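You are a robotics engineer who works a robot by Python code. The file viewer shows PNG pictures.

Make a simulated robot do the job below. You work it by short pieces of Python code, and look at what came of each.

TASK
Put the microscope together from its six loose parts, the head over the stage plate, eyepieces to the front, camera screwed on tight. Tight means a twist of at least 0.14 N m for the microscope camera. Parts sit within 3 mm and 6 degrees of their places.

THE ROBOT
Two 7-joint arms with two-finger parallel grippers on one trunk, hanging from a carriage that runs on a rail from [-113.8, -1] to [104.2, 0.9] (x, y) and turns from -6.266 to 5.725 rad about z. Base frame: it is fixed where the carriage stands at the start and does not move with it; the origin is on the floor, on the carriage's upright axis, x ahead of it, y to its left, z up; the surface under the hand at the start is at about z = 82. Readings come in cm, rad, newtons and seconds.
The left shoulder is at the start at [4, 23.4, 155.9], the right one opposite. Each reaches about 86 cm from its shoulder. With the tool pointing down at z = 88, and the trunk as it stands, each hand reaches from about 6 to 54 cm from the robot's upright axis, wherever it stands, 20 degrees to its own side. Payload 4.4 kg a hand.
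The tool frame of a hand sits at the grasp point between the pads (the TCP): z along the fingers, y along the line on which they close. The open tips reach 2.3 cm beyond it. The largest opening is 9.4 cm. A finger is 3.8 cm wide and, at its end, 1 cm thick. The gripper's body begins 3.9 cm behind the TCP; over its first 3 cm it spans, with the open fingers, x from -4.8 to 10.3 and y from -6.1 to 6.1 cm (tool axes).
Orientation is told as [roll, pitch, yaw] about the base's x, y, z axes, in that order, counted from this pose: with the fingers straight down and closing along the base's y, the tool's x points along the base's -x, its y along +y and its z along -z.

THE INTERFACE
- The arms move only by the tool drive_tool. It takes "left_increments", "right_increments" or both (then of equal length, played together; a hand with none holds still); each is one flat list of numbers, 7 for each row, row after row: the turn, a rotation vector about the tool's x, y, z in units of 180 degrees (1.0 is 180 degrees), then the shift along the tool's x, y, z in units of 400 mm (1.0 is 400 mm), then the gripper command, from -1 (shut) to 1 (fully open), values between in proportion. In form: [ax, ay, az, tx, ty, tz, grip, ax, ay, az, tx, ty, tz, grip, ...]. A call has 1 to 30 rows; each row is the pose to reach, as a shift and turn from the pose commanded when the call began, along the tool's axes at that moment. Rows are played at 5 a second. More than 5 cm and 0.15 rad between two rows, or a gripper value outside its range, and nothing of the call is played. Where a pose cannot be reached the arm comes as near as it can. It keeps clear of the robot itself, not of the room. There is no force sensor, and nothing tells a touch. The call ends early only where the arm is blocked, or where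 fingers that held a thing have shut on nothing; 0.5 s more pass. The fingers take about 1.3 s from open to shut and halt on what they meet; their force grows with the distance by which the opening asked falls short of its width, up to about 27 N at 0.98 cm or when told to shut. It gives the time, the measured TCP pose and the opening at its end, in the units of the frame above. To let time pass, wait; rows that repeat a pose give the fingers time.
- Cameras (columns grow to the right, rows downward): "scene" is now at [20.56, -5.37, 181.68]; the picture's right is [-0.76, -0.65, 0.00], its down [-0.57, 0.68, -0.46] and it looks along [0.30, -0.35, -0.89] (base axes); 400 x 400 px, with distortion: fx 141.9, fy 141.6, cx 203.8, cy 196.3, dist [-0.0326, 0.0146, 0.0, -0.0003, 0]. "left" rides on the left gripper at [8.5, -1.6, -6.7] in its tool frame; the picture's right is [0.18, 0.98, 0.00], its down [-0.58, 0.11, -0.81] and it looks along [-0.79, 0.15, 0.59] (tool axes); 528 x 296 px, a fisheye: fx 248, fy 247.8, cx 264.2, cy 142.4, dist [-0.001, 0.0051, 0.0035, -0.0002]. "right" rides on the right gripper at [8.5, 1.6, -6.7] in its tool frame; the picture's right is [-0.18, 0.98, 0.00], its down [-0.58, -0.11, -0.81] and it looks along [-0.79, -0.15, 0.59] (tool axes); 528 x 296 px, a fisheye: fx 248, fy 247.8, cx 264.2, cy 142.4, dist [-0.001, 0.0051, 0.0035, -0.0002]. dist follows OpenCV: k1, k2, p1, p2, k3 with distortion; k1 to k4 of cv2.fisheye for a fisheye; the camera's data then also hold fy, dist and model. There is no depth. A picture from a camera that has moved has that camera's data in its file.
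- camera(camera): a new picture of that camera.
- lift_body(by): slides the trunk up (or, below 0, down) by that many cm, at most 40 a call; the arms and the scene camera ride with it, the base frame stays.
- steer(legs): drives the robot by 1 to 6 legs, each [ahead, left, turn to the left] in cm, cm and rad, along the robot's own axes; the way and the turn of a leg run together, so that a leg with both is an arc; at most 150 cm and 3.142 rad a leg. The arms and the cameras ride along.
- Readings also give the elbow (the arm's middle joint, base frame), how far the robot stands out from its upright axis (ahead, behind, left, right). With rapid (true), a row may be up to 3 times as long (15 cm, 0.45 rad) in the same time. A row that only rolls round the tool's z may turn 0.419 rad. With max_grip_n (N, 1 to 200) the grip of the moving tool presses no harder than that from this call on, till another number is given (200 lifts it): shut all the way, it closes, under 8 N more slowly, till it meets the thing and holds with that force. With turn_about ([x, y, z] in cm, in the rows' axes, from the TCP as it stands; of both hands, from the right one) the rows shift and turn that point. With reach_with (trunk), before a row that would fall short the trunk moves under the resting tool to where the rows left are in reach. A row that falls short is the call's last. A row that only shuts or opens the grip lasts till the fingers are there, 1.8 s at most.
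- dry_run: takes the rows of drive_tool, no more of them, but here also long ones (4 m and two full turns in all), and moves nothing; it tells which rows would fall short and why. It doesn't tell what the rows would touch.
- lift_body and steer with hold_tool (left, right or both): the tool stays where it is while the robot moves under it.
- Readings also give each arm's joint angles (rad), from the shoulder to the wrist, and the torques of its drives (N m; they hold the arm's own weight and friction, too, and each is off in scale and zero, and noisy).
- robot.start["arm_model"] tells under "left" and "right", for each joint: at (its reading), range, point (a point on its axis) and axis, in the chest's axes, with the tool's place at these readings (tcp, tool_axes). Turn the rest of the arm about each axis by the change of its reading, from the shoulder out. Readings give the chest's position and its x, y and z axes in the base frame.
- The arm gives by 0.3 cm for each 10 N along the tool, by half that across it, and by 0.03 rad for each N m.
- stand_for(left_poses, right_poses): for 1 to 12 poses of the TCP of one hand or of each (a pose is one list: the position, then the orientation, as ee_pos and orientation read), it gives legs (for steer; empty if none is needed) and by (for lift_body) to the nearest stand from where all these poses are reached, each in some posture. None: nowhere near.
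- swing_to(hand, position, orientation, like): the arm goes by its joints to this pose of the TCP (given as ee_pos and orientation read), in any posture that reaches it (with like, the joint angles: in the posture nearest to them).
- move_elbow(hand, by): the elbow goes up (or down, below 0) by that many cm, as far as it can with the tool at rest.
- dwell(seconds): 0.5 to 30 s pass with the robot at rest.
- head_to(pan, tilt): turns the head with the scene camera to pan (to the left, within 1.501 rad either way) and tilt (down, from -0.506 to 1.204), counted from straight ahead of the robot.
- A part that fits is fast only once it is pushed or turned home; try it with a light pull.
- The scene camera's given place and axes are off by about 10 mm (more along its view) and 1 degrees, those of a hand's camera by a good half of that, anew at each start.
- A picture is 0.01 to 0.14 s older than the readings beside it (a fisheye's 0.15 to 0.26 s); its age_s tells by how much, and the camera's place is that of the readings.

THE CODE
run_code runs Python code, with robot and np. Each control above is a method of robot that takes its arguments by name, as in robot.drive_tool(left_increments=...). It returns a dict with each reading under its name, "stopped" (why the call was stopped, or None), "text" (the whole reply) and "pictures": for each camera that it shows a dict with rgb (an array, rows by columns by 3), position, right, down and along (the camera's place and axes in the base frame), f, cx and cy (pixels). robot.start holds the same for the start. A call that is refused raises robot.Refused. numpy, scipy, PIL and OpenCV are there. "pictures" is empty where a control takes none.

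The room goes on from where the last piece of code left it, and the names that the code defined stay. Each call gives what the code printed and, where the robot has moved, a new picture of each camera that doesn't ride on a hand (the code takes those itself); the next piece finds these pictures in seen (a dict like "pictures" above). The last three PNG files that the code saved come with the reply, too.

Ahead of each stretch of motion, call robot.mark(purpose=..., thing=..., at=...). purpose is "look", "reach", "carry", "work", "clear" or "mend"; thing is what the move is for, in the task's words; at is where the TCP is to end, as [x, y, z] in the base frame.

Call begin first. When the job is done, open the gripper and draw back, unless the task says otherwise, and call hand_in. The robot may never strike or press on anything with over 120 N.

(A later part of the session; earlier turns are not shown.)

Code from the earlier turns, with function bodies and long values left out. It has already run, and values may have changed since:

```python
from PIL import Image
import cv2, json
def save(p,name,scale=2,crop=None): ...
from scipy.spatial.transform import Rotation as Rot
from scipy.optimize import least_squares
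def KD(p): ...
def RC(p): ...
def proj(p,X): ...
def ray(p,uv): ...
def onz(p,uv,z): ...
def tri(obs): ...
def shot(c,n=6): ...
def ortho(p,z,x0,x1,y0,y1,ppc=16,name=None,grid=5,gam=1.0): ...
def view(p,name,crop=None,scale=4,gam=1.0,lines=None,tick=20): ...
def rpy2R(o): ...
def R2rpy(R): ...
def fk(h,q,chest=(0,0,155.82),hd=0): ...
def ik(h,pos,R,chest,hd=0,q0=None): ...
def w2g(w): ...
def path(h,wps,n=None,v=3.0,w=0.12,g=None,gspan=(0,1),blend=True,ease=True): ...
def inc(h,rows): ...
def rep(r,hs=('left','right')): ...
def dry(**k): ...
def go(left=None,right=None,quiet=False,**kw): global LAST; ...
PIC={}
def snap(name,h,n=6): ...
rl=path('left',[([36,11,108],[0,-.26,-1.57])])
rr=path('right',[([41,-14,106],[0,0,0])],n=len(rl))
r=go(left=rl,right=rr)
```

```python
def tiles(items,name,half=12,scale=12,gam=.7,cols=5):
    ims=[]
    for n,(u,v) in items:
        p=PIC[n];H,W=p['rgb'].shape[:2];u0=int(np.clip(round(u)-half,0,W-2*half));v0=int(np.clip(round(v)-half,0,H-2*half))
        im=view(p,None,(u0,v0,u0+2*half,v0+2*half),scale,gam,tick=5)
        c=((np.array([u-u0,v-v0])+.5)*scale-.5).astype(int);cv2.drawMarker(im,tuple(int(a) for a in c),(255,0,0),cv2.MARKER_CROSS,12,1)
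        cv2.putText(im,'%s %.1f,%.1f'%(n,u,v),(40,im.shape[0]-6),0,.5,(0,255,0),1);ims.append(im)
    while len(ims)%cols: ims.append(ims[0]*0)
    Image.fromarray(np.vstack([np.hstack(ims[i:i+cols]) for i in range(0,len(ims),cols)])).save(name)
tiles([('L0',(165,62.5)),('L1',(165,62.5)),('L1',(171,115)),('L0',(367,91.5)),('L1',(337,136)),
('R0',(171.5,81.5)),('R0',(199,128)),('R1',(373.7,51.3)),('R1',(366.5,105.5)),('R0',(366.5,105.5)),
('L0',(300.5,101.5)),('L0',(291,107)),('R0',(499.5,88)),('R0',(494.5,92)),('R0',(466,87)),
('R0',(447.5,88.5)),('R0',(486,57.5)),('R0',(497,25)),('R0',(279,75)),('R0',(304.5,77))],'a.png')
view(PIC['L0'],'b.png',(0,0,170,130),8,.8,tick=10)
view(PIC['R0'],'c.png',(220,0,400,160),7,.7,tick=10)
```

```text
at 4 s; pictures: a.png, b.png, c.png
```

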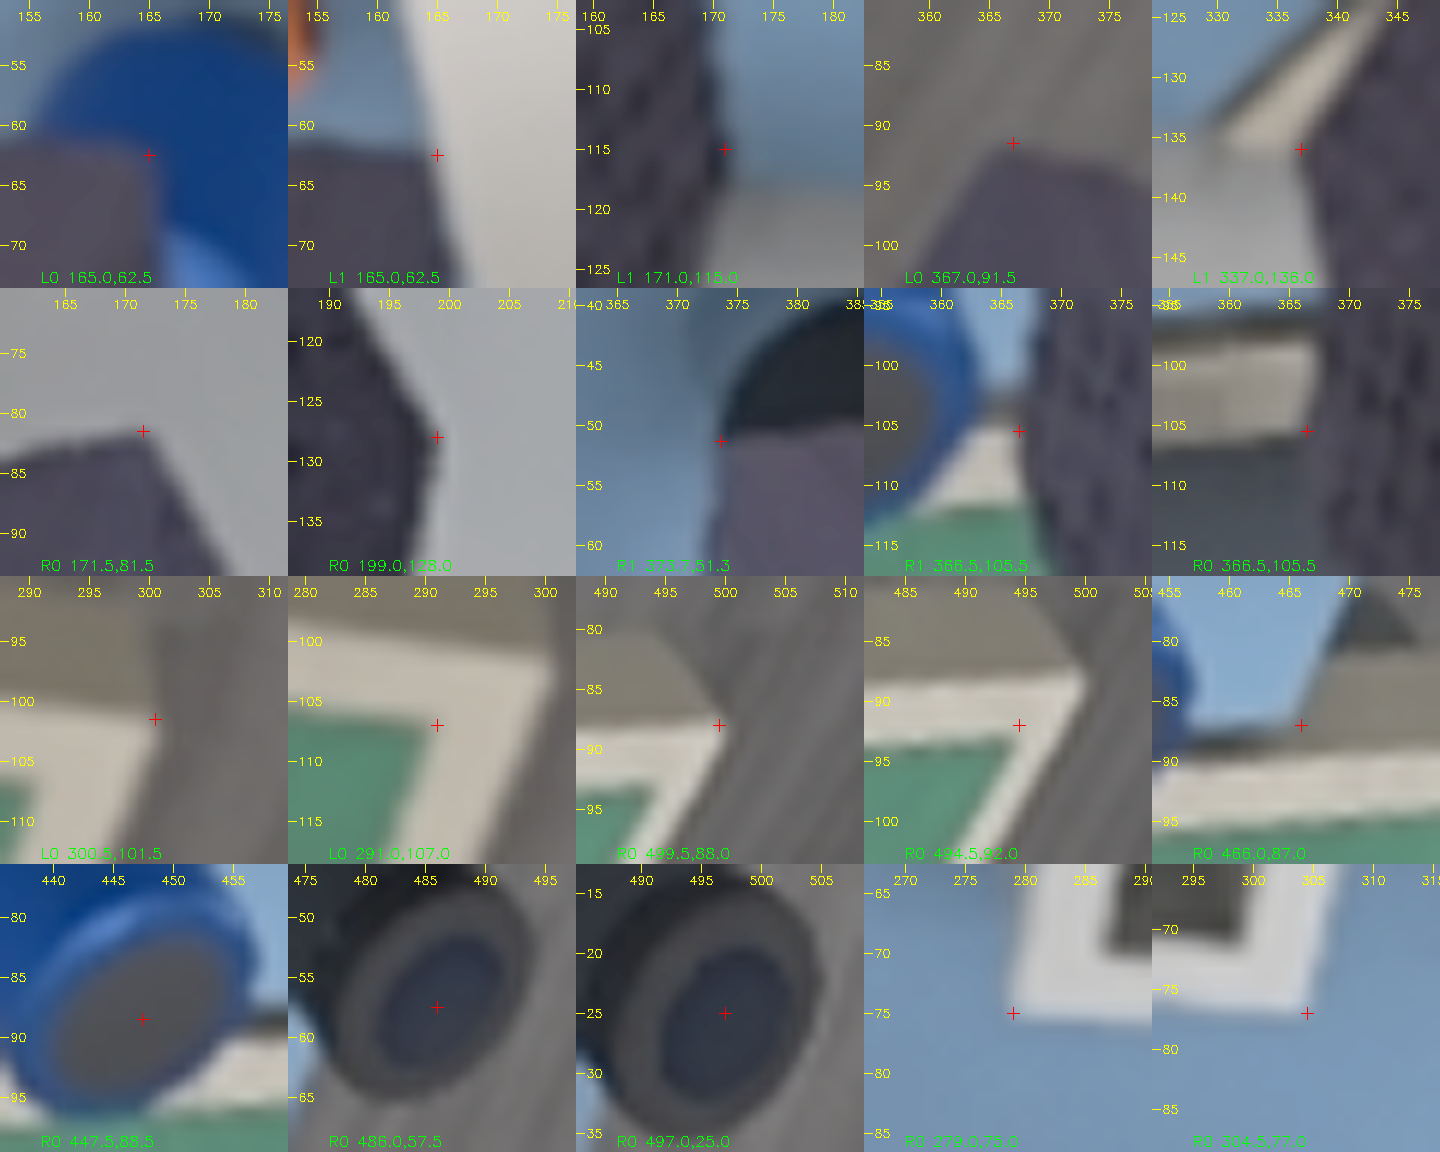

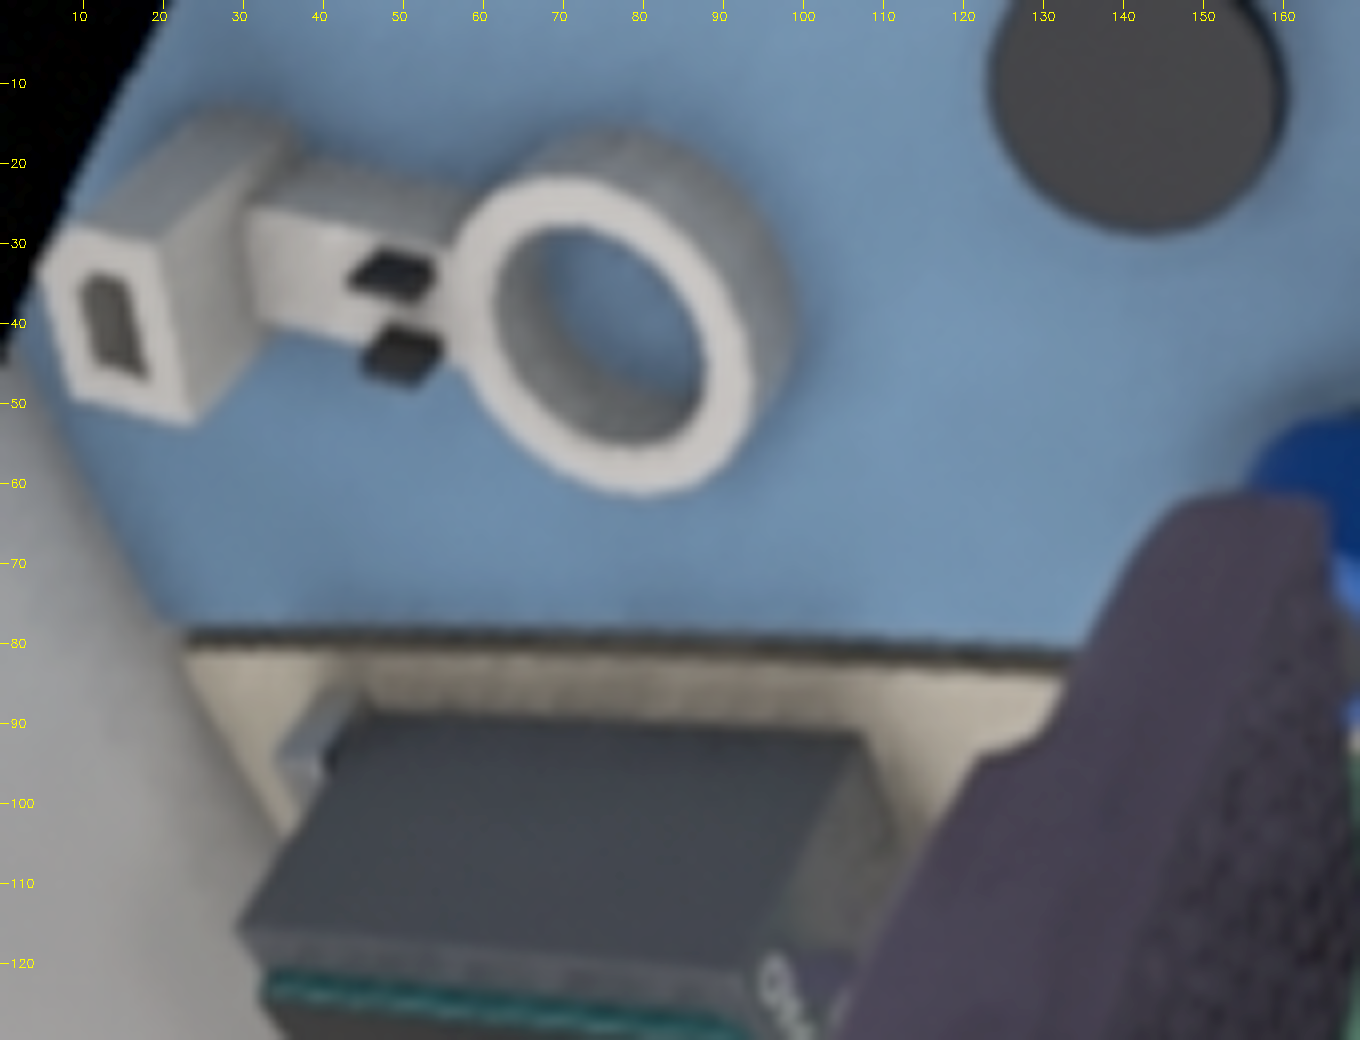

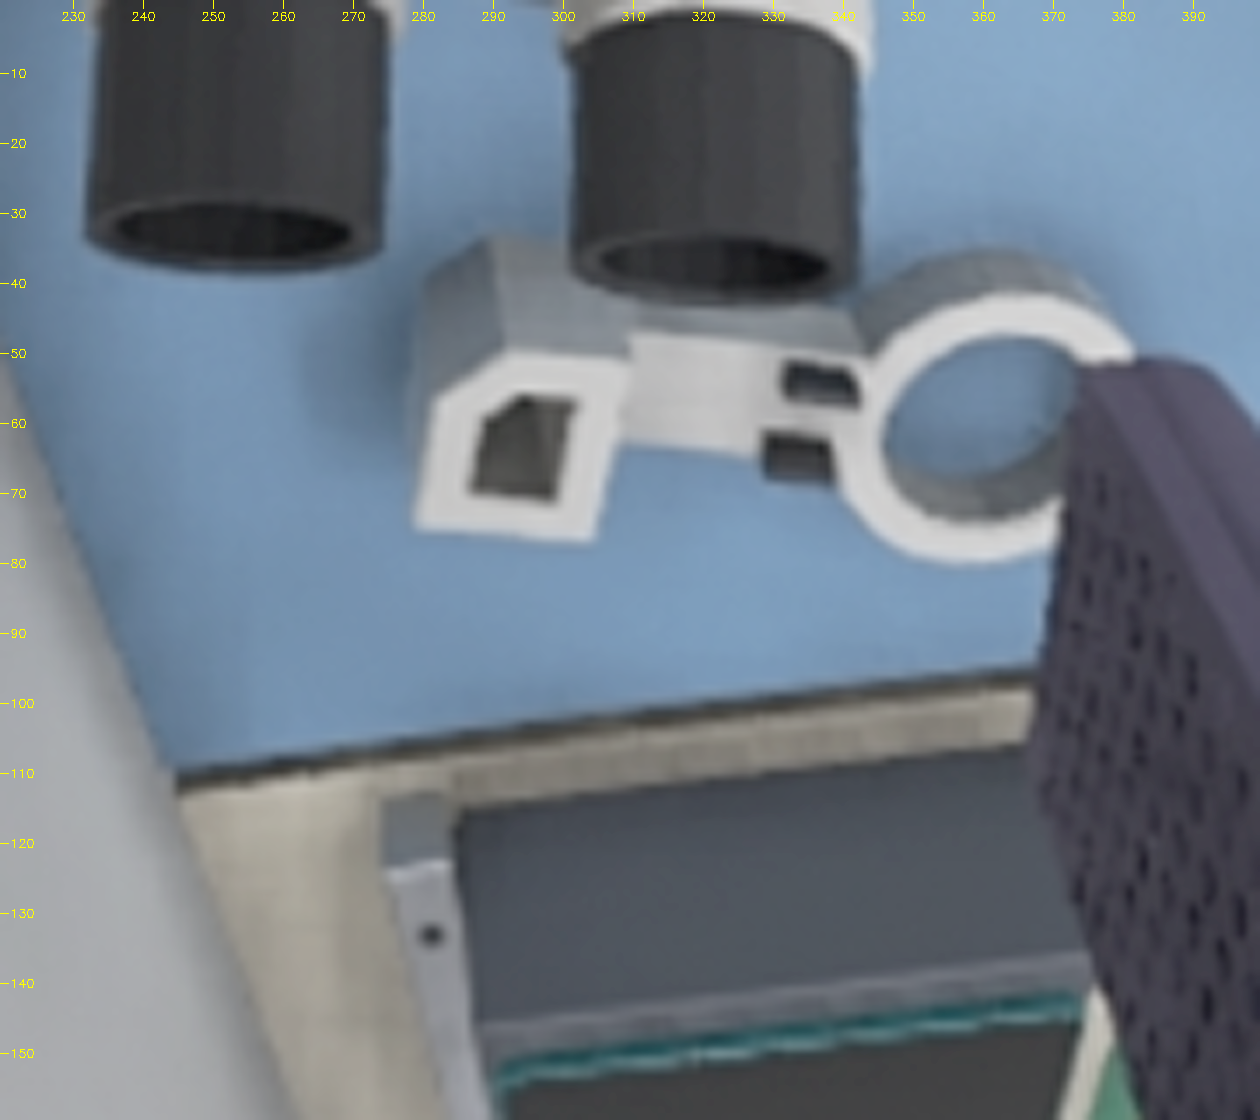

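```python
def orth(M):
    u,s,vt=np.linalg.svd(M);return u@vt
MNT={'left':(np.array([8.52,-1.58,-6.7]),orth(np.array([[.1855,.9826,0],[-.582,.110,-.8057],[-.7917,.1495,.5923]]))),
     'right':(np.array([8.52,1.58,-6.7]),orth(np.array([[-.1855,.9826,0],[-.582,-.110,-.8057],[-.7917,-.1495,.5923]])))}
PAR={};PRI={}
def par(n,v,s=1e3):
    PAR[n]=np.atleast_1d(np.array(v,float)).copy();PRI[n]=(PAR[n].copy(),np.ones_like(PAR[n])*s)
for h in('left','right'): par('m_'+h,np.zeros(6),np.r_[[.5]*3,[.012]*3])
par('m_scene',np.zeros(6),np.r_[[1.2]*3,[.025]*3])
def toolpose(n,Q=None):
    Q=Q or PAR;p=PIC[n];t,M=MNT[p['hand']]
    if '_tp' not in p:
        R=orth(RC(p)).T@M;p['_tp']=(p['position']-R@t,R)
    pos,R=p['_tp'];d=Q.get('d_'+n)
    if d is not None: return pos+d[:3],Rot.from_rotvec(d[3:]).as_matrix()@R
    return pos,R
def cam(n,Q=None):
    Q=Q or PAR;p=dict(PIC[n]);h=p.get('hand','scene');m=Q['m_'+h];dR=Rot.from_rotvec(m[3:]).as_matrix()
    if h=='scene':
        C=orth(RC(p)).T;p['position']=p['position']+C@m[:3];C=C@dR
    else:
        pos,R=toolpose(n,Q);t,M=MNT[h];p['position']=pos+R@(t+m[:3]);C=R@dR@M.T;p['T']=(pos,R)
        k=Q.get('k_'+h)
        if k is not None: p['f']=p['f']*(1+k[0]);p['fy']=p['fy']*(1+k[0]);p['cx']=p['cx']+k[1];p['cy']=p['cy']+k[2]
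    p['right'],p['down'],p['along']=C.T;return p
OBS={}
def addpt(name,obs,sig=.4,fn=None):
    if fn is None:
        if name not in PAR: par(name,tri([(cam(n),uv) for n,uv in obs.items()])[0])
        fn=lambda Q,c,name=name:Q[name]
    for n,uv in obs.items(): OBS[(name,n)]=dict(pic=n,fn=fn,uv=np.array([uv],float),nrm=None,sig=sig)
def tf(c,X): return c['T'][0]+np.array(X)@c['T'][1].T
def resid(Q,keys,raw=False):
    cs={};out=[]
    for k in keys:
        o=OBS[k];n=o['pic']
        if n not in cs: cs[n]=cam(n,Q)
        e=proj(cs[n],o['fn'](Q,cs[n]))-o['uv'];e=e.ravel() if o['nrm'] is None else (e*o['nrm']).sum(1)
        if not raw:
            cc=o.get('c',1.0);e=np.sign(e)*cc*np.sqrt(np.log1p((e/cc)**2))/o['sig']
        out.append(e)
    return out
SD={}
def solve(free=None,keys=None,show=None,verbose=True):
    keys=list(OBS) if keys is None else keys;free=list(PAR) if free is None else free
    class Tr(dict):
        def __getitem__(s,k): s.u.add(k);return dict.__getitem__(s,k)
        def get(s,k,d=None): s.u.add(k);return dict.get(s,k,d)
    dep={}
    for k in keys:
        t=Tr(PAR);t.u=set();resid(t,[k]);dep[k]=t.u
    keys=[k for k in keys if dep[k]&set(free)]
    ix=np.cumsum([0]+[len(PAR[n]) for n in free]);mu=np.concatenate([PRI[n][0] for n in free]);sg=np.concatenate([PRI[n][1] for n in free])
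    def un(x):
        Q=dict(PAR)
        for i,n in enumerate(free): Q[n]=x[ix[i]:ix[i+1]]
        return Q
    f=lambda x:np.concatenate(resid(un(x),keys)+[(x-mu)/sg])
    def jac(x):
        r0=resid(un(x),keys);ro=np.cumsum([0]+[len(a) for a in r0]);J=np.zeros((ro[-1]+len(x),len(x)));J[ro[-1]:]=np.diag(1/sg)
        for i,n in enumerate(free):
            ks=[j for j,k in enumerate(keys) if n in dep[k]]
            for c in range(ix[i],ix[i+1]):
                y=x.copy();y[c]+=1e-5
                for j,e in zip(ks,resid(un(y),[keys[j] for j in ks])): J[ro[j]:ro[j+1],c]=(e-r0[j])/1e-5
        return J
    r=least_squares(f,np.concatenate([PAR[n] for n in free]),jac,x_scale='jac',max_nfev=25,ftol=1e-5)
    PAR.update({n:v.copy() for n,v in un(r.x).items()});sd=np.sqrt(np.diag(np.linalg.pinv(r.jac.T@r.jac)))
    for i,n in enumerate(free):
        SD[n]=sd[ix[i]:ix[i+1]]
        if verbose and (show is None or n in show): print(n,PAR[n].round(4),'+-',SD[n].round(4))
    if verbose: print('cost',round(r.cost,1),'n',len(r.fun))
def resrep(keys=None,thr=0):
    keys=list(OBS) if keys is None else keys
    print('; '.join('%s/%s %s'%(k[0],k[1],e.round(1) if OBS[k]['nrm'] is None else '%.2f(%d)'%(np.sqrt((e**2).mean()),len(e))) for k,e in zip(keys,resid(PAR,keys,True)) if np.sqrt((e**2).mean())>thr))
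def reg(n): par('d_'+n,np.zeros(6),np.r_[[.04]*3,[.001]*3])
for n in['L0','L1','R0','R1']: reg(n)
par('fing',[1.85,2.3,4.7],[.08,.05,.04])
for nm,sx,sy,ob in[('fa',1,-1,dict(L0=(165,62.4),R0=(171.8,81.6))),('fb',-1,-1,dict(L0=(171.5,115.5),R0=(199.2,128))),('fc',1,1,dict(L0=(365.5,91.6),R0=(373.8,51.4))),('fd',-1,1,dict(L0=(336.5,136.7),R0=(366.5,106)))]:
    addpt(nm,ob,.6,lambda Q,c,sx=sx,sy=sy:tf(c,[sx*Q['fing'][0],sy*Q['fing'][2],Q['fing'][1]]))
addpt('plate_c',dict(L0=(141.2,10.5),L1=(332,57.5),R0=(427.4,32.3),R1=(315.3,41.2)),.7)
addpt('ring_c',dict(L0=(74.8,42),L1=(327.6,101.1),R0=(360.5,61.2),R1=(236.6,82.5)),.6)
addpt('e1_c',dict(L1=(330.8,36.8),R0=(497.2,26),R1=(399,23.3)),.5)
addpt('e2_c',dict(L0=(201,41.6),L1=(371.2,46.3),R0=(486.3,57.1)),.5)
addpt('cam_c',dict(L1=(389.3,77),R0=(447.3,88),R1=(349.2,105.2)),.5)
addpt('wood',dict(L0=(301.2,102),R0=(500.4,87.7),R1=(447.3,97.6)))
addpt('green1',dict(L0=(290.6,107),R0=(494.3,92.7),R1=(439.7,103.7)))
addpt('green2',dict(L1=(392,85),R1=(297.6,119.1)))
addpt('matc',dict(L0=(231.6,88.6),L1=(439.2,25.2),R0=(465.2,86.7)),.5)
addpt('sk1',dict(L0=(8.8,49.3),R0=(278.6,75.1),L1=(302.5,136)),.5)
addpt('sk2',dict(L0=(24,52.9),R0=(304.6,77),L1=(311,130.3)),.5)
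addpt('box1',dict(L0=(107,91.4),R1=(268.2,124.8)),.5)
for o in OBS.values(): o['c']=50
solve(verbose=False)
for o in OBS.values(): o['c']=1.5
solve();resrep()
```

```text
m_left [-0.057 -0.166  0.27  -0.011 -0.002 -0.008] +- [0.08  0.042 0.075 0.002 0.003 0.003]
m_right [-0.374 -0.547 -0.057  0.001 -0.001  0.005] +- [0.074 0.063 0.081 0.004 0.003 0.003]
m_scene [ 0. -0.  0.  0. -0. -0.] +- [1.2   1.2   1.2   0.025 0.025 0.025]
d_L0 [-0.011 -0.015  0.008  0.    -0.    -0.001] +- [0.039 0.039 0.039 0.001 0.001 0.001]
d_L1 [ 0.018  0.009 -0.013  0.     0.     0.001] +- [0.039 0.04  0.039 0.001 0.001 0.001]
d_R0 [-0.004  0.    -0.011 -0.     0.     0.   ] +- [0.038 0.039 0.038 0.001 0.001 0.001]
d_R1 [-0.003  0.007  0.016  0.    -0.     0.   ] +- [0.036 0.036 0.038 0.001 0.001 0.001]
fing [1.818 2.294 4.769] +- [0.021 0.05  0.033]
plate_c [51.251 -9.399 82.316] +- [0.119 0.107 0.183]
ring_c [ 55.783 -21.791  83.603] +- [0.141 0.13  0.178]
e1_c [46.164  0.149 87.903] +- [0.08  0.083 0.131]
e2_c [52.334  0.54  87.924] +- [0.108 0.085 0.156]
cam_c [59.812 -5.306 87.347] +- [0.141 0.105 0.159]
wood [65.981 18.036 81.812] +- [0.342 0.204 0.371]
green1 [67.359 16.381 82.082] +- [0.341 0.185 0.356]
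green2 [ 67.954 -13.407  81.815] +- [0.245 0.159 0.236]
matc [65.104  5.199 81.918] +- [0.208 0.106 0.227]
sk1 [ 54.423 -35.317  86.698] +- [0.159 0.132 0.183]
sk2 [ 55.404 -31.501  86.687] +- [0.152 0.125 0.173]
box1 [ 67.857 -19.018  82.475] +- [0.375 0.212 0.352]
cost 17.3 n 169
fa/L0 [ 0.2 -0.1]; fa/R0 [ 0.1 -0.3]; fb/L0 [-0.2  1. ]; fb/R0 [-0.  -0.4]; fc/L0 [-0.3  0.3]; fc/R0 [0.  0.1]; fd/L0 [ 0.1 -1.1]; fd/R0 [-0.3  1. ]; plate_c/L0 [0.  0.6]; plate_c/L1 [ 0.1 -0. ]; plate_c/R0 [ 0.3 -0.4]; plate_c/R1 [-0.3 -0.2]; ring_c/L0 [-0.2 -0.4]; ring_c/L1 [ 0.7 -0.1]; ring_c/R0 [ 0.3 -0.1]; ring_c/R1 [-0.3  0.1]; e1_c/L1 [-0.1  0.1]; e1_c/R0 [-0.3 -0.1]; e1_c/R1 [0.2 0.1]; e2_c/L0 [-0.1 -0.1]; e2_c/L1 [ 0.1 -0.1]; e2_c/R0 [ 0.1 -0. ]; cam_c/L1 [-0.1 -0. ]; cam_c/R0 [-0.1  0.1]; cam_c/R1 [ 0.1 -0. ]; wood/L0 [-0.1  0.1]; wood/R0 [-0.2 -0.1]; wood/R1 [ 0.2 -0.1]; green1/L0 [0. 0.]; green1/R0 [ 0.  -0.1]; green1/R1 [-0.  0.]; green2/L1 [-0. -0.]; green2/R1 [0. 0.]; matc/L0 [0.1 0.7]; matc/L1 [-0.7 -0.3]; matc/R0 [-0.1  0.1]; sk1/L0 [-0.3 -0.4]; sk1/R0 [0.  0.1]; sk1/L1 [ 0.6 -0.1]; sk2/L0 [-0.2 -0.4]; sk2/R0 [-0.  -0.1]; sk2/L1 [0.8 0.3]; box1/L0 [ 0.1 -0.2]; box1/R1 [-0.   0.2]
at 4 s; pictures: none, as the robot has not moved
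```

```python
from scipy.ndimage import map_coordinates, gaussian_filter1d
CURV={}
def measure(n,fn,t,rng=2.0,thr=4.0,pol=0,mask=True):
    c=cam(n);uv=proj(c,fn(PAR,c,t));tg=proj(c,fn(PAR,c,t+1e-4))-uv;tg/=np.linalg.norm(tg,axis=1)[:,None]+1e-12;nr=np.c_[tg[:,1],-tg[:,0]]
    p=PIC[n]
    if '_sp' not in p:
        from scipy.ndimage import spline_filter
        p['_sp']=[spline_filter(p['rgb'][...,k].astype(float),3,mode='nearest') for k in range(3)]
    s=np.arange(-rng-1,rng+1.01,.125);H,W=p['rgb'].shape[:2];G=[]
    for o in(-1.2,0,1.2):
        q=uv[:,None]+nr[:,None]*s[None,:,None]+o*tg[:,None]
        G.append([gaussian_filter1d(map_coordinates(a,[q[...,1],q[...,0]],order=3,prefilter=False,mode='nearest'),3,axis=1,order=1,mode='nearest')*8 for a in p['_sp']])
    G=np.array(G)[...,8:-8];s=s[8:-8];m=np.sqrt((G.mean(0)**2).mean(0));i=m.argmax(1);ar=np.arange(len(t))
    ma=np.sqrt((G**2).mean(1)).argmax(2);ok=(i>0)&(i<len(s)-1)&(m[ar,i]>thr)&(np.abs(ma[0]-ma[2])<8)
    ii=np.clip(i,1,len(s)-2);a,b,d=m[ar,ii-1],m[ar,ii],m[ar,ii+1];off=s[ii]+.125*np.clip(.5*(a-d)/(a-2*b+d-1e-9),-1,1)
    e=uv+nr*off[:,None];ok&=(e[:,0]>1.5)&(e[:,0]<W-2.5)&(e[:,1]>1.5)&(e[:,1]<H-2.5)
    if mask and p.get('hand','scene')!='scene':
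        M=gmask(n);ok&=M[np.clip(e[:,1].round().astype(int),0,H-1),np.clip(e[:,0].round().astype(int),0,W-1)]==0
    return t[ok],e[ok],nr[ok]
def seg(a,b,t): return np.array(a)[None]*(1-t[:,None])+np.array(b)[None]*t[:,None]
def gmask(n):
    p=PIC[n]
    if '_gm' in p: return p['_gm']
    c=cam(n);M=np.zeros(p['rgb'].shape[:2],np.uint8);w=p['w']/2;tt=np.linspace(0,1,8)
    for sy in(1,-1):
        for y1,z0,z1,xw in[(1.0,.3,2.3,1.9),(1.4,-3.9,.4,1.9)]:
            V=[[x,sy*(w+y),z] for x in(-xw,xw) for y in(0.03,y1) for z in(z0,z1)]
            X=np.vstack([seg(a,b,tt) for a in V for b in V]);cv2.fillConvexPoly(M,cv2.convexHull(proj(c,tf(c,X)).round().astype(np.int32)),1)
    poly={'left':[(75,150),(120,152),(153,188),(260,200),(400,203),(405,180),(432,180),(432,296),(75,296)],'right':[(103,168),(135,168),(190,186),(300,181),(420,164),(425,133),(460,133),(474,200),(470,296),(103,296)]}[p['hand']]
    cv2.fillPoly(M,[np.array(poly,np.int32)],1);p['_gm']=cv2.dilate(M,np.ones((5,5),np.uint8));return p['_gm']
def addc(name,fn,pics,t=None,N=40,sig=.6,sel=None,**kw):
    t=(np.arange(N)+.5)/N if t is None else t
    for n in pics: CURV[(name,n)]=dict(fn=fn,t=t,sig=sig,sel=sel,kw=kw)
def remeasure(keys=None,rng=2.0):
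    for k in (keys or CURV):
        C=CURV[k];t=C['t'];n=k[1]
        if C['sel'] is not None:
            c=cam(n);X=C['fn'](PAR,c,t);t=t[C['sel'](c,X,proj(c,X),n)]
        OBS.pop(k,None)
        if len(t)<2: continue
        t,e,nr=measure(n,C['fn'],t,rng,**C['kw'])
        if len(t)>=2: OBS[k]=dict(pic=n,fn=lambda Q,c,f=C['fn'],t=t:f(Q,c,t),uv=e,nrm=nr,sig=C['sig'],c=.6)
def basis(a):
    a=np.array(a,float);a=a/np.linalg.norm(a);u=np.cross([0,1,0] if abs(a[1])<.95 else [0,0,1],a);u/=np.linalg.norm(u);return u,np.cross(a,u),a
def circ(C,r,t,a=(0,0,1)):
    u,v,_=basis(a);return np.array(C)+r*(np.cos(2*np.pi*t)[:,None]*u+np.sin(2*np.pi*t)[:,None]*v)
def toward(c,C,a):
    a=np.array(a,float);a=a/np.linalg.norm(a);d=c['position']-np.array(C);d=d-a*(d@a);L=np.linalg.norm(d);u=d/L;return u,np.cross(a,u),L
def arc(c,C,r,t,a=(0,0,1),near=True,half=70):
    u,v,_=toward(c,C,a);ph=(2*t-1)*np.radians(half)+(0 if near else np.pi);return np.array(C)+r*(np.cos(ph)[:,None]*u+np.sin(ph)[:,None]*v)
def sil(c,A,B,r,t,s):
    A=np.array(A,float);B=np.array(B,float);u,v,L=toward(c,A,B-A);k=min(r/L,.99);o=r*(k*u+s*np.sqrt(1-k*k)*v);return seg(A+o,B+o,t)
def showfit(n,name,crop=None,scale=4,gam=.7,extra=[]):
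    c=cam(n);im=view(c,None,crop,scale,gam,lines=[C['fn'](PAR,c,np.linspace(C['t'].min(),C['t'].max(),60)) for k,C in CURV.items() if k[1]==n]+extra,tick=10 if scale>4 else 20)
    cr=crop or(0,0)
    for k,o in OBS.items():
        if k[1]==n:
            for uv in o['uv']: cv2.circle(im,tuple(int(round(a)) for a in (uv-np.array(cr[:2])+.5)*scale-.5),1,(0,255,0),-1)
    if name: Image.fromarray(im).save(name)
    return im
par('zt',81.8);par('plate',[51.25,-9.4,.45,2.8])
H4=['L0','L1','R0','R1']
def m_plate(pics):
    addc('pl_far',lambda Q,c,t:arc(c,[*Q['plate'][:2],Q['zt'][0]+Q['plate'][2]],Q['plate'][3],t,near=False,half=90),pics,N=24)
    addc('pl_near',lambda Q,c,t:arc(c,[*Q['plate'][:2],Q['zt'][0]],Q['plate'][3],t,half=70),pics,N=18)
m_plate(H4)
# bracket: local frame origin at socket centre (bottom), +y to the ring
par('br',[53.05,-32.9,-.245]);par('brd',[11.4,1.8,2.7,3.8]);par('sk',[4.9,1.95,1.95,1.1,1.1]);par('bar',[1.4])
def Rz(a): return Rot.from_euler('z',a).as_matrix()
def T_br0(Q,c): return np.array([*Q['br'][:2],Q['zt'][0]]),Rz(Q['br'][2])
def ap(T,X): return T[0]+np.array(X,float)@T[1].T
def m_br(pics,T,pre='br_',which=None,**kw):
    D={'rin':(lambda Q,c,t:ap(T(Q,c),circ([0,Q['brd'][0],Q['brd'][1]],Q['brd'][2],t)),36),
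       'rout':(lambda Q,c,t:ap(T(Q,c),circ([0,Q['brd'][0],Q['brd'][1]],Q['brd'][3],-.16+.82*t)),36)}
    for nm,i in(('so',1),('si',3)):
        for e,(a,b) in enumerate([((1,-.75),(1,.75)),((.75,1),(-.75,1)),((-1,.75),(-1,-.2)),((-.2,-1),(.75,-1))]):
            D[nm+str(e)]=(lambda Q,c,t,a=a,b=b,i=i:ap(T(Q,c),seg([*(np.array(a)*Q['sk'][i:i+2]),Q['sk'][0]],[*(np.array(b)*Q['sk'][i:i+2]),Q['sk'][0]],t)),6 if i==1 else 4)
    for s_ in(1,-1): D['bar%d'%s_]=(lambda Q,c,t,s_=s_:ap(T(Q,c),seg([s_*Q['bar'][0],2.8,Q['brd'][1]],[s_*Q['bar'][0],5,Q['brd'][1]],t)),6)
    for k,(f,N) in D.items():
        if which is None or any(k.startswith(w) for w in which): addc(pre+k,f,pics,N=N,**kw)
m_br(['L0','R0','R1'],T_br0);m_br(['L1'],T_br0,which=['r','so'])
par('eyd',[1.05,1.85]);par('camd',[1.6])
addc('e1_lens',lambda Q,c,t:circ(Q['e1_c'],Q['eyd'][0],t),['R0','R1'],N=16,thr=2)
addc('e2_lens',lambda Q,c,t:circ(Q['e2_c'],Q['eyd'][0],t),['R0'],N=16,thr=2)
addc('e1_top',lambda Q,c,t:arc(c,Q['e1_c'],Q['eyd'][1],t,near=False,half=90),H4,N=16)
addc('e2_top',lambda Q,c,t:arc(c,Q['e2_c'],Q['eyd'][1],t,near=False,half=90),H4,N=16)
addc('cam_top',lambda Q,c,t:circ(Q['cam_c'],Q['camd'][0],t),H4,N=20)
for k in list(OBS):
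    if k[0] in('plate_c','ring_c'): del OBS[k]
for k in('plate_c','ring_c'): del PAR[k]
remeasure(rng=2.5);solve(verbose=False);remeasure(rng=1.5);solve();resrep(thr=.3)
showfit('R1','a.png',(135,0,425,125),5);showfit('L1','b.png',(270,0,420,145),7);showfit('R0','c.png',(265,0,515,110),6)
```

```text
m_left [-0.013 -0.172  0.256 -0.013 -0.004 -0.007] +- [0.064 0.032 0.067 0.001 0.002 0.002]
m_right [-0.371 -0.542 -0.069 -0.    -0.001  0.006] +- [0.061 0.037 0.073 0.002 0.003 0.002]
m_scene [ 0. -0. -0.  0.  0. -0.] +- [1.2   1.2   1.2   0.025 0.025 0.025]
d_L0 [-0.025 -0.019  0.021  0.     0.    -0.002] +- [0.036 0.036 0.038 0.001 0.001 0.001]
d_L1 [ 0.017  0.01  -0.025 -0.     0.     0.002] +- [0.037 0.039 0.037 0.001 0.001 0.001]
d_R0 [-0.002 -0.002 -0.009 -0.     0.     0.   ] +- [0.036 0.038 0.037 0.001 0.001 0.001]
d_R1 [ 0.01   0.011  0.013  0.    -0.     0.   ] +- [0.032 0.032 0.035 0.001 0.001 0.001]
fing [1.82  2.293 4.777] +- [0.019 0.049 0.028]
e1_c [46.218  0.13  87.913] +- [0.051 0.046 0.085]
e2_c [52.348  0.469 87.931] +- [0.061 0.05  0.09 ]
cam_c [59.786 -5.325 87.622] +- [0.092 0.066 0.101]
wood [66.054 18.041 81.839] +- [0.215 0.162 0.226]
green1 [67.428 16.38  82.113] +- [0.216 0.151 0.219]
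green2 [ 67.94  -13.418  81.888] +- [0.181 0.106 0.174]
matc [65.136  5.177 81.962] +- [0.152 0.089 0.16 ]
sk1 [ 54.359 -35.314  86.754] +- [0.133 0.1   0.155]
sk2 [ 55.345 -31.506  86.743] +- [0.127 0.093 0.146]
box1 [ 67.763 -19.014  82.564] +- [0.301 0.152 0.286]
zt [82.076] +- [0.1]
plate [51.256 -9.383  0.484  2.892] +- [0.065 0.051 0.076 0.022]
br [ 52.644 -32.836  -0.264] +- [0.093 0.062 0.003]
brd [11.498  1.838  2.732  3.86 ] +- [0.031 0.065 0.013 0.014]
sk [4.621 2.33  1.919 1.315 0.903] +- [0.071 0.026 0.024 0.033 0.029]
bar [1.501] +- [0.021]
eyd [1.179 1.88 ] +- [0.017 0.016]
camd [1.86] +- [0.032]
cost 74.8 n 892
fb/L0 [-0.  1.]; fc/L0 [-0.5  0.1]; fd/L0 [ 0.1 -1.4]; fd/R0 [-0.2  0.8]; e1_c/R0 [-0.5 -0.1]; e2_c/L0 [-0.7 -0. ]; cam_c/L1 [-0.1  0.9]; cam_c/R0 [0.6 0.9]; cam_c/R1 [0.4 1. ]; matc/L0 [0.1 0.8]; matc/L1 [-0.7 -0.3]; sk1/L1 [ 0.3 -0.3]; sk2/L1 [0.5 0. ]; br_si2/R0 0.36(4); br_rin/L1 0.42(36); e1_top/L1 0.45(10); e2_top/L1 0.31(15); cam_top/L0 1.34(2); cam_top/L1 0.66(14); cam_top/R0 0.69(14); cam_top/R1 0.64(12)
at 4 s; pictures: a.png, b.png, c.png
```

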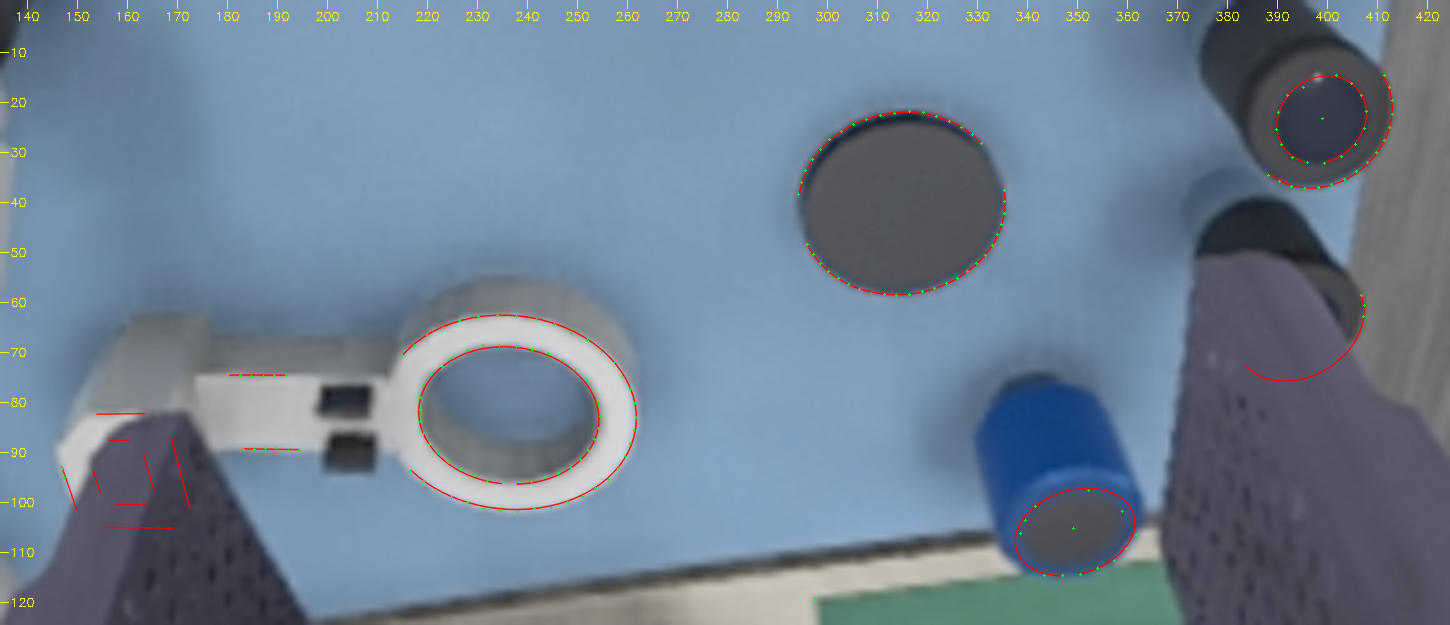

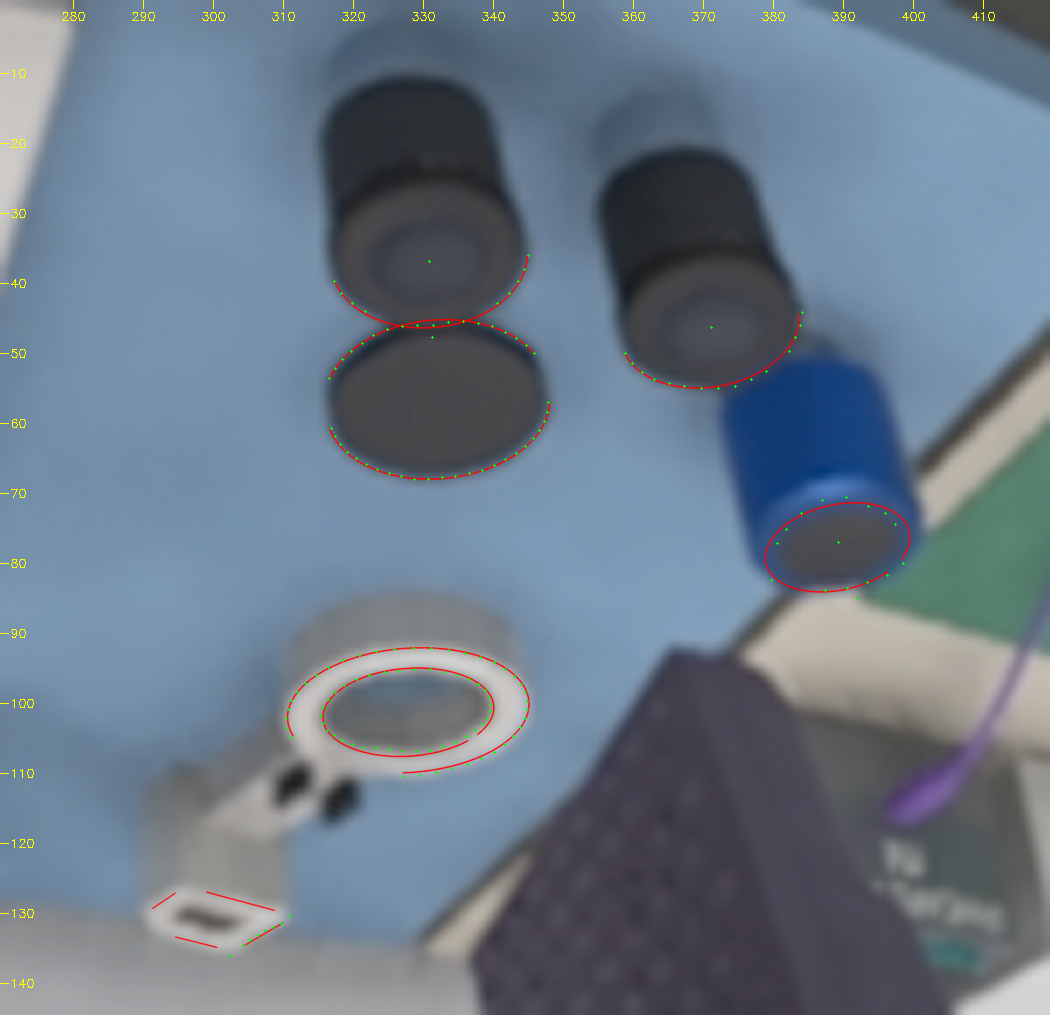

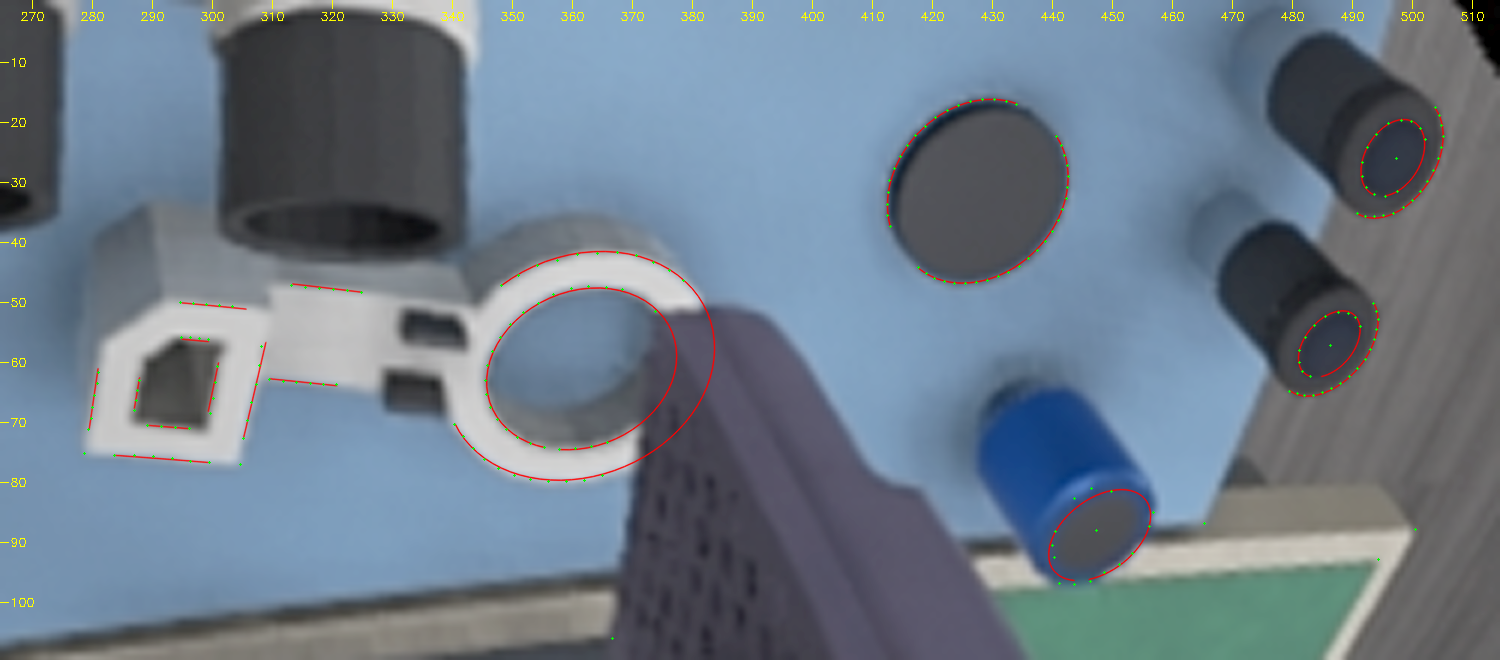

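```python
def drop(pref,pics=None):
    for D in(CURV,OBS):
        for k in list(D):
            if k[0].startswith(pref) and (pics is None or k[1] in pics): del D[k]
drop('cam_top');del PAR['camd']
PIC['S0']['hand']='scene'
addpt('plS',dict(S0=(170.6,231.0)),.3,lambda Q,c:[*Q['plate'][:2],Q['zt'][0]+.3])
addpt('rgS',dict(S0=(178.1,213.8)),.3,lambda Q,c:ap(T_br0(Q,c),[0,Q['brd'][0],Q['brd'][1]]))
addpt('skS',dict(S0=(191.4,203.6)),.3,lambda Q,c:ap(T_br0(Q,c),[0,0,Q['sk'][0]]))
addpt('cam_c',dict(S0=(155.7,225.2)),.4);addpt('matc',dict(S0=(141.2,233.9)),.4);addpt('green2',dict(S0=(159.3,212)),.4)
solve(['m_scene','cam_c']);solve(['m_scene','cam_c']);resrep([k for k in OBS if k[1]=='S0'])
cS,cL,cR,cR0=cam('S0'),cam('L1'),cam('R1'),cam('R0')
for nm,a,b in[('base back right',(196.2,227),(254,92.7)),('base back left',(216.8,244.2),(171,83.8)),('rim',(191.5,253.2),(212,38.6)),('post top',(203.3,233.2),(198,163.8))]:
    print(nm,tri([(cS,a),(cL,b)]))
print('port',tri([(cS,(209.3,216.6)),(cL,(225.8,155.5)),(cR,(62.7,23.3))]))
print('tubeA',tri([(cR0,(321.7,37.3)),(cR,(113.3,88.3)),(cL,(262,160.5))]))
print('tubeB',tri([(cR0,(253,32.5)),(cR,(69.2,91.2))]))
print('key',tri([(cS,(211,223.6)),(cL,(217,118))]))
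print(onz(cS,[(171.7,254.9),(192.3,275.6),(196.2,227),(216.8,244.2)],83.8))
print(onz(cL,[(200,73.2),(222.3,75),(212,38.6),(171,83.8),(254,92.7)],83.8))
print('barrel',onz(cL,[(238,98.5)],82.05))
```

```text
m_scene [ 0.492  0.28   0.322 -0.007  0.017 -0.008] +- [1.013 1.046 0.708 0.01  0.01  0.007]
cam_c [59.833 -5.325 87.387] +- [0.085 0.056 0.082]
cost 2.5 n 27
m_scene [ 0.492  0.28   0.322 -0.007  0.017 -0.008] +- [1.013 1.046 0.708 0.01  0.01  0.007]
cam_c [59.833 -5.325 87.387] +- [0.085 0.056 0.082]
cost 2.5 n 27
plS/S0 [-0.1 -0.1]; rgS/S0 [ 0.1 -0.3]; skS/S0 [0.1 0.2]; cam_c/S0 [0.1 0.2]; matc/S0 [ 0.1 -0. ]; green2/S0 [-0.4  0.3]
base back right (array([ 39.297, -22.794,  83.818]), [array([-0.1, -0.1]), array([-0.3, -0.1])])
base back left (array([ 21.407, -23.076,  83.628]), [array([-0.1, -0.2]), array([-0.8, -0.3])])
rim (array([30.223, -8.061, 83.967]), [array([-0. , -0.1]), array([-0.3, -0.1])])
post top (array([ 30.358, -19.663, 101.141]), [array([0.1, 0.2]), array([0.7, 0.2])])
port (array([ 35.091, -31.148,  95.567]), [array([ 0. , -0.1]), array([0.3, 0.4]), array([ 0.6, -1.7])])
tubeA (array([ 43.106, -30.026,  96.211]), [array([ 0.4, -0.1]), array([-1. , -1.4]), array([0.8, 0.3])])
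tubeB (array([ 41.778, -36.062,  96.109]), [array([0.2, 0.9]), array([-0.2, -0.7])])
key (array([ 32.317, -30.489,  86.985]), [array([0.2, 0.2]), array([0.9, 0.3])])
[[ 39.095   0.893  83.8  ]
 [ 21.237   1.045  83.8  ]
 [ 39.242 -22.795  83.8  ]
 [ 21.235 -22.987  83.8  ]]
[[ 28.088 -18.144  83.8  ]
 [ 32.433 -17.95   83.8  ]
 [ 30.249  -8.251  83.8  ]
 [ 21.647 -22.883  83.8  ]
 [ 39.359 -22.839  83.8  ]]
barrel [[ 36.418 -28.909  82.05 ]]
at 4 s; pictures: none, as the robot has not moved
```

```python
RP=[[51.25,-9.4,84.5,0,0,0],[30.25,-8.1,86.5,0,0,0],[54,-28,84.8,0,0,-1.83],[30.3,-14,106,0,0,-1.57],[36,-31.3,92,0,0,-.2],[30.3,-8.1,110,0,0,1.57],[59.8,-5.3,86.3,0,0,0],[30.3,-9,113,0,0,0]]
LP=[[46.2,.1,87.5,0,0,-1.57],[52.3,.5,87.5,0,0,-1.57],[27,2,110,0,-.7,-1.57],[33,5,113,0,-.7,-1.57]]
print(robot.stand_for(left_poses=LP,right_poses=RP)['text'])
for ch in [(10,0,155.8),(13,0,155.8),(16,0,155.8),(12,0,152.8)]:
    print(ch)
    for h,PP in(('right',RP),('left',LP)):
        for p in PP:
            q,e,el=ik(h,np.array(p[:3]),rpy2R(p[3:]),ch);print(h,p,q.round(2),round(e,2),el.round(0))
print(onz(cL,[(204,124.3)],94.5),onz(cL,[(204,124.3)],94))
```

```text
legs: []
by: -50.0
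(10, 0, 155.8)
right [51.25, -9.4, 84.5, 0, 0, 0] [ 0.28 -0.11 -0.34  0.69 -0.01 -1.    0.36] 0.0 [ 27. -18. 121.]
right [30.25, -8.1, 86.5, 0, 0, 0] [-0.31 -0.02 -0.43  1.4  -0.16 -1.13  0.48] 0.0 [  5. -21. 119.]
right [54, -28, 84.8, 0, 0, -1.83] [ 0.31  0.01  0.19  0.69 -0.06 -1.    1.68] 0.0 [ 29. -24. 121.]
right [30.3, -14, 106, 0, 0, -1.57] [-0.57 -0.37 -0.05  2.17 -0.34 -1.58  1.41] 0.0 [ -2. -10. 125.]
right [36, -31.3, 92, 0, 0, -0.2] [-0.32  0.23 -0.03  1.62  0.22 -1.29  0.24] 0.0 [  6. -32. 120.]
right [30.3, -8.1, 110, 0, 0, 1.57] [-0.06  0.4  -0.95  2.22  0.19 -1.85 -0.52] 0.0 [ 14. -36. 120.]
right [59.8, -5.3, 86.3, 0, 0, 0] [ 0.63 -0.2  -0.6   0.18  0.27 -0.81  0.42] 2.17 [ 38. -14. 128.]
right [30.3, -9, 113, 0, 0, 0] [-0.36  0.08 -0.57  2.31 -0.14 -1.96  0.51] 0.0 [  3. -25. 120.]
left [46.2, 0.1, 87.5, 0, 0, -1.57] [ 0.29 -0.02 -0.95  0.92  0.25 -1.12 -0.75] 0.0 [ 27.  20. 121.]
left [52.3, 0.5, 87.5, 0, 0, -1.57] [ 0.43 -0.14 -0.81  0.62  0.25 -1.02 -0.91] 0.0 [ 31.  16. 123.]
left [27, 2, 110, 0, -0.7, -1.57] [-0.05  0.6  -1.09  2.2   0.52 -0.99 -0.47] 0.0 [ 14.  42. 123.]
left [33, 5, 113, 0, -0.7, -1.57] [-0.06  0.58 -0.83  2.23  0.74 -1.15 -0.64] 0.0 [ 14.  42. 123.]
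(13, 0, 155.8)
right [51.25, -9.4, 84.5, 0, 0, 0] [ 0.18 -0.09 -0.35  0.85 -0.03 -1.05  0.37] 0.0 [ 26. -19. 120.]
right [30.25, -8.1, 86.5, 0, 0, 0] [-0.37 -0.01 -0.44  1.44 -0.18 -1.11  0.49] 0.0 [  6. -22. 120.]
right [54, -28, 84.8, 0, 0, -1.83] [ 0.21 -0.03  0.25  0.86 -0.09 -1.05  1.63] 0.0 [ 28. -23. 120.]
right [30.3, -14, 106, 0, 0, -1.57] [-0.66 -0.37 -0.07  2.21 -0.33 -1.53  1.4 ] 0.0 [ -2. -10. 126.]
right [36, -31.3, 92, 0, 0, -0.2] [-0.39  0.23 -0.01  1.67  0.21 -1.27  0.24] 0.0 [  6. -32. 121.]
right [30.3, -8.1, 110, 0, 0, 1.57] [-0.11  0.42 -0.99  2.26  0.13 -1.84 -0.49] 0.0 [ 15. -36. 121.]
right [59.8, -5.3, 86.3, 0, 0, 0] [ 0.6  -0.23 -0.38  0.18  0.05 -0.81  0.41] 0.42 [ 40. -14. 127.]
right [30.3, -9, 113, 0, 0, 0] [-0.44  0.1  -0.6   2.35 -0.18 -1.92  0.53] 0.0 [  3. -25. 121.]
left [46.2, 0.1, 87.5, 0, 0, -1.57] [ 0.24  0.02 -1.    1.02  0.24 -1.15 -0.68] 0.0 [ 28.  22. 120.]
left [52.3, 0.5, 87.5, 0, 0, -1.57] [ 0.35 -0.07 -0.89  0.8   0.26 -1.09 -0.82] 0.0 [ 32.  19. 122.]
left [27, 2, 110, 0, -0.7, -1.57] [-0.06  0.63 -1.17  2.23  0.42 -0.96 -0.39] 0.0 [ 16.  43. 124.]
left [33, 5, 113, 0, -0.7, -1.57] [-0.07  0.64 -0.92  2.28  0.66 -1.09 -0.56] 0.0 [ 17.  44. 124.]
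(16, 0, 155.8)
right [51.25, -9.4, 84.5, 0, 0, 0] [ 0.09 -0.07 -0.36  0.97 -0.04 -1.08  0.38] 0.0 [ 26. -20. 119.]
right [30.25, -8.1, 86.5, 0, 0, 0] [-0.44 -0.   -0.45  1.47 -0.21 -1.08  0.51] 0.0 [  7. -22. 121.]
right [54, -28, 84.8, 0, 0, -1.83] [ 0.12 -0.07  0.3   0.99 -0.11 -1.08  1.59] 0.0 [ 27. -22. 119.]
right [30.3, -14, 106, 0, 0, -1.57] [-0.75 -0.37 -0.08  2.24 -0.33 -1.47  1.4 ] 0.0 [ -2. -10. 128.]
right [36, -31.3, 92, 0, 0, -0.2] [-0.47  0.22 -0.    1.71  0.21 -1.24  0.23] 0.0 [  6. -32. 122.]
right [30.3, -8.1, 110, 0, 0, 1.57] [-0.17  0.44 -1.03  2.29  0.07 -1.83 -0.47] 0.0 [ 16. -37. 121.]
right [59.8, -5.3, 86.3, 0, 0, 0] [ 0.38 -0.18 -0.36  0.57 -0.03 -0.99  0.41] 0.0 [ 36. -16. 123.]
right [30.3, -9, 113, 0, 0, 0] [-0.53  0.12 -0.64  2.39 -0.23 -1.88  0.54] 0.0 [  3. -26. 122.]
left [46.2, 0.1, 87.5, 0, 0, -1.57] [ 0.2   0.06 -1.04  1.11  0.22 -1.17 -0.62] 0.0 [ 29.  23. 119.]
left [52.3, 0.5, 87.5, 0, 0, -1.57] [ 0.29 -0.01 -0.95  0.93  0.25 -1.12 -0.75] 0.0 [ 33.  20. 121.]
left [27, 2, 110, 0, -0.7, -1.57] [-0.09  0.65 -1.24  2.26  0.32 -0.93 -0.33] 0.0 [ 18.  44. 124.]
left [33, 5, 113, 0, -0.7, -1.57] [-0.08  0.68 -1.01  2.32  0.57 -1.04 -0.48] 0.0 [ 19.  45. 125.]
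(12, 0, 152.8)
right [51.25, -9.4, 84.5, 0, 0, 0] [ 0.15 -0.07 -0.35  1.   -0.01 -1.17  0.37] 0.0 [ 24. -20. 116.]
right [30.25, -8.1, 86.5, 0, 0, 0] [-0.38  0.01 -0.46  1.56 -0.17 -1.21  0.49] 0.0 [  5. -22. 117.]
right [54, -28, 84.8, 0, 0, -1.83] [ 0.18 -0.05  0.27  1.   -0.11 -1.17  1.62] 0.0 [ 26. -22. 117.]
right [30.3, -14, 106, 0, 0, -1.57] [-0.63 -0.37 -0.1   2.28 -0.36 -1.64  1.4 ] 0.0 [ -2. -10. 123.]
right [36, -31.3, 92, 0, 0, -0.2] [-0.4   0.24 -0.    1.76  0.22 -1.36  0.25] 0.0 [  5. -32. 118.]
right [30.3, -8.1, 110, 0, 0, 1.57] [-0.06  0.41 -0.99  2.32  0.18 -1.94 -0.47] 0.0 [ 15. -36. 117.]
right [59.8, -5.3, 86.3, 0, 0, 0] [ 0.47 -0.19 -0.35  0.54  0.   -1.05  0.39] 0.0 [ 35. -15. 122.]
right [30.3, -9, 113, 0, 0, 0] [ 0.13  0.5  -1.15  2.41  0.35 -1.98  1.33] 0.0 [ 22. -39. 119.]
left [46.2, 0.1, 87.5, 0, 0, -1.57] [ 0.25  0.06 -1.    1.15  0.26 -1.25 -0.67] 0.0 [ 27.  23. 117.]
left [52.3, 0.5, 87.5, 0, 0, -1.57] [ 0.35 -0.02 -0.91  0.94  0.29 -1.2  -0.8 ] 0.0 [ 31.  20. 118.]
left [27, 2, 110, 0, -0.7, -1.57] [-0.06  0.62 -1.11  2.31  0.46 -1.06 -0.39] 0.0 [ 15.  43. 121.]
left [33, 5, 113, 0, -0.7, -1.57] [-0.06  0.61 -0.86  2.34  0.69 -1.2  -0.55] 0.0 [ 16.  43. 121.]
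[[ 30.506 -18.013  94.5  ]] [[ 30.403 -19.121  94.   ]]
at 4 s; pictures: scene
```

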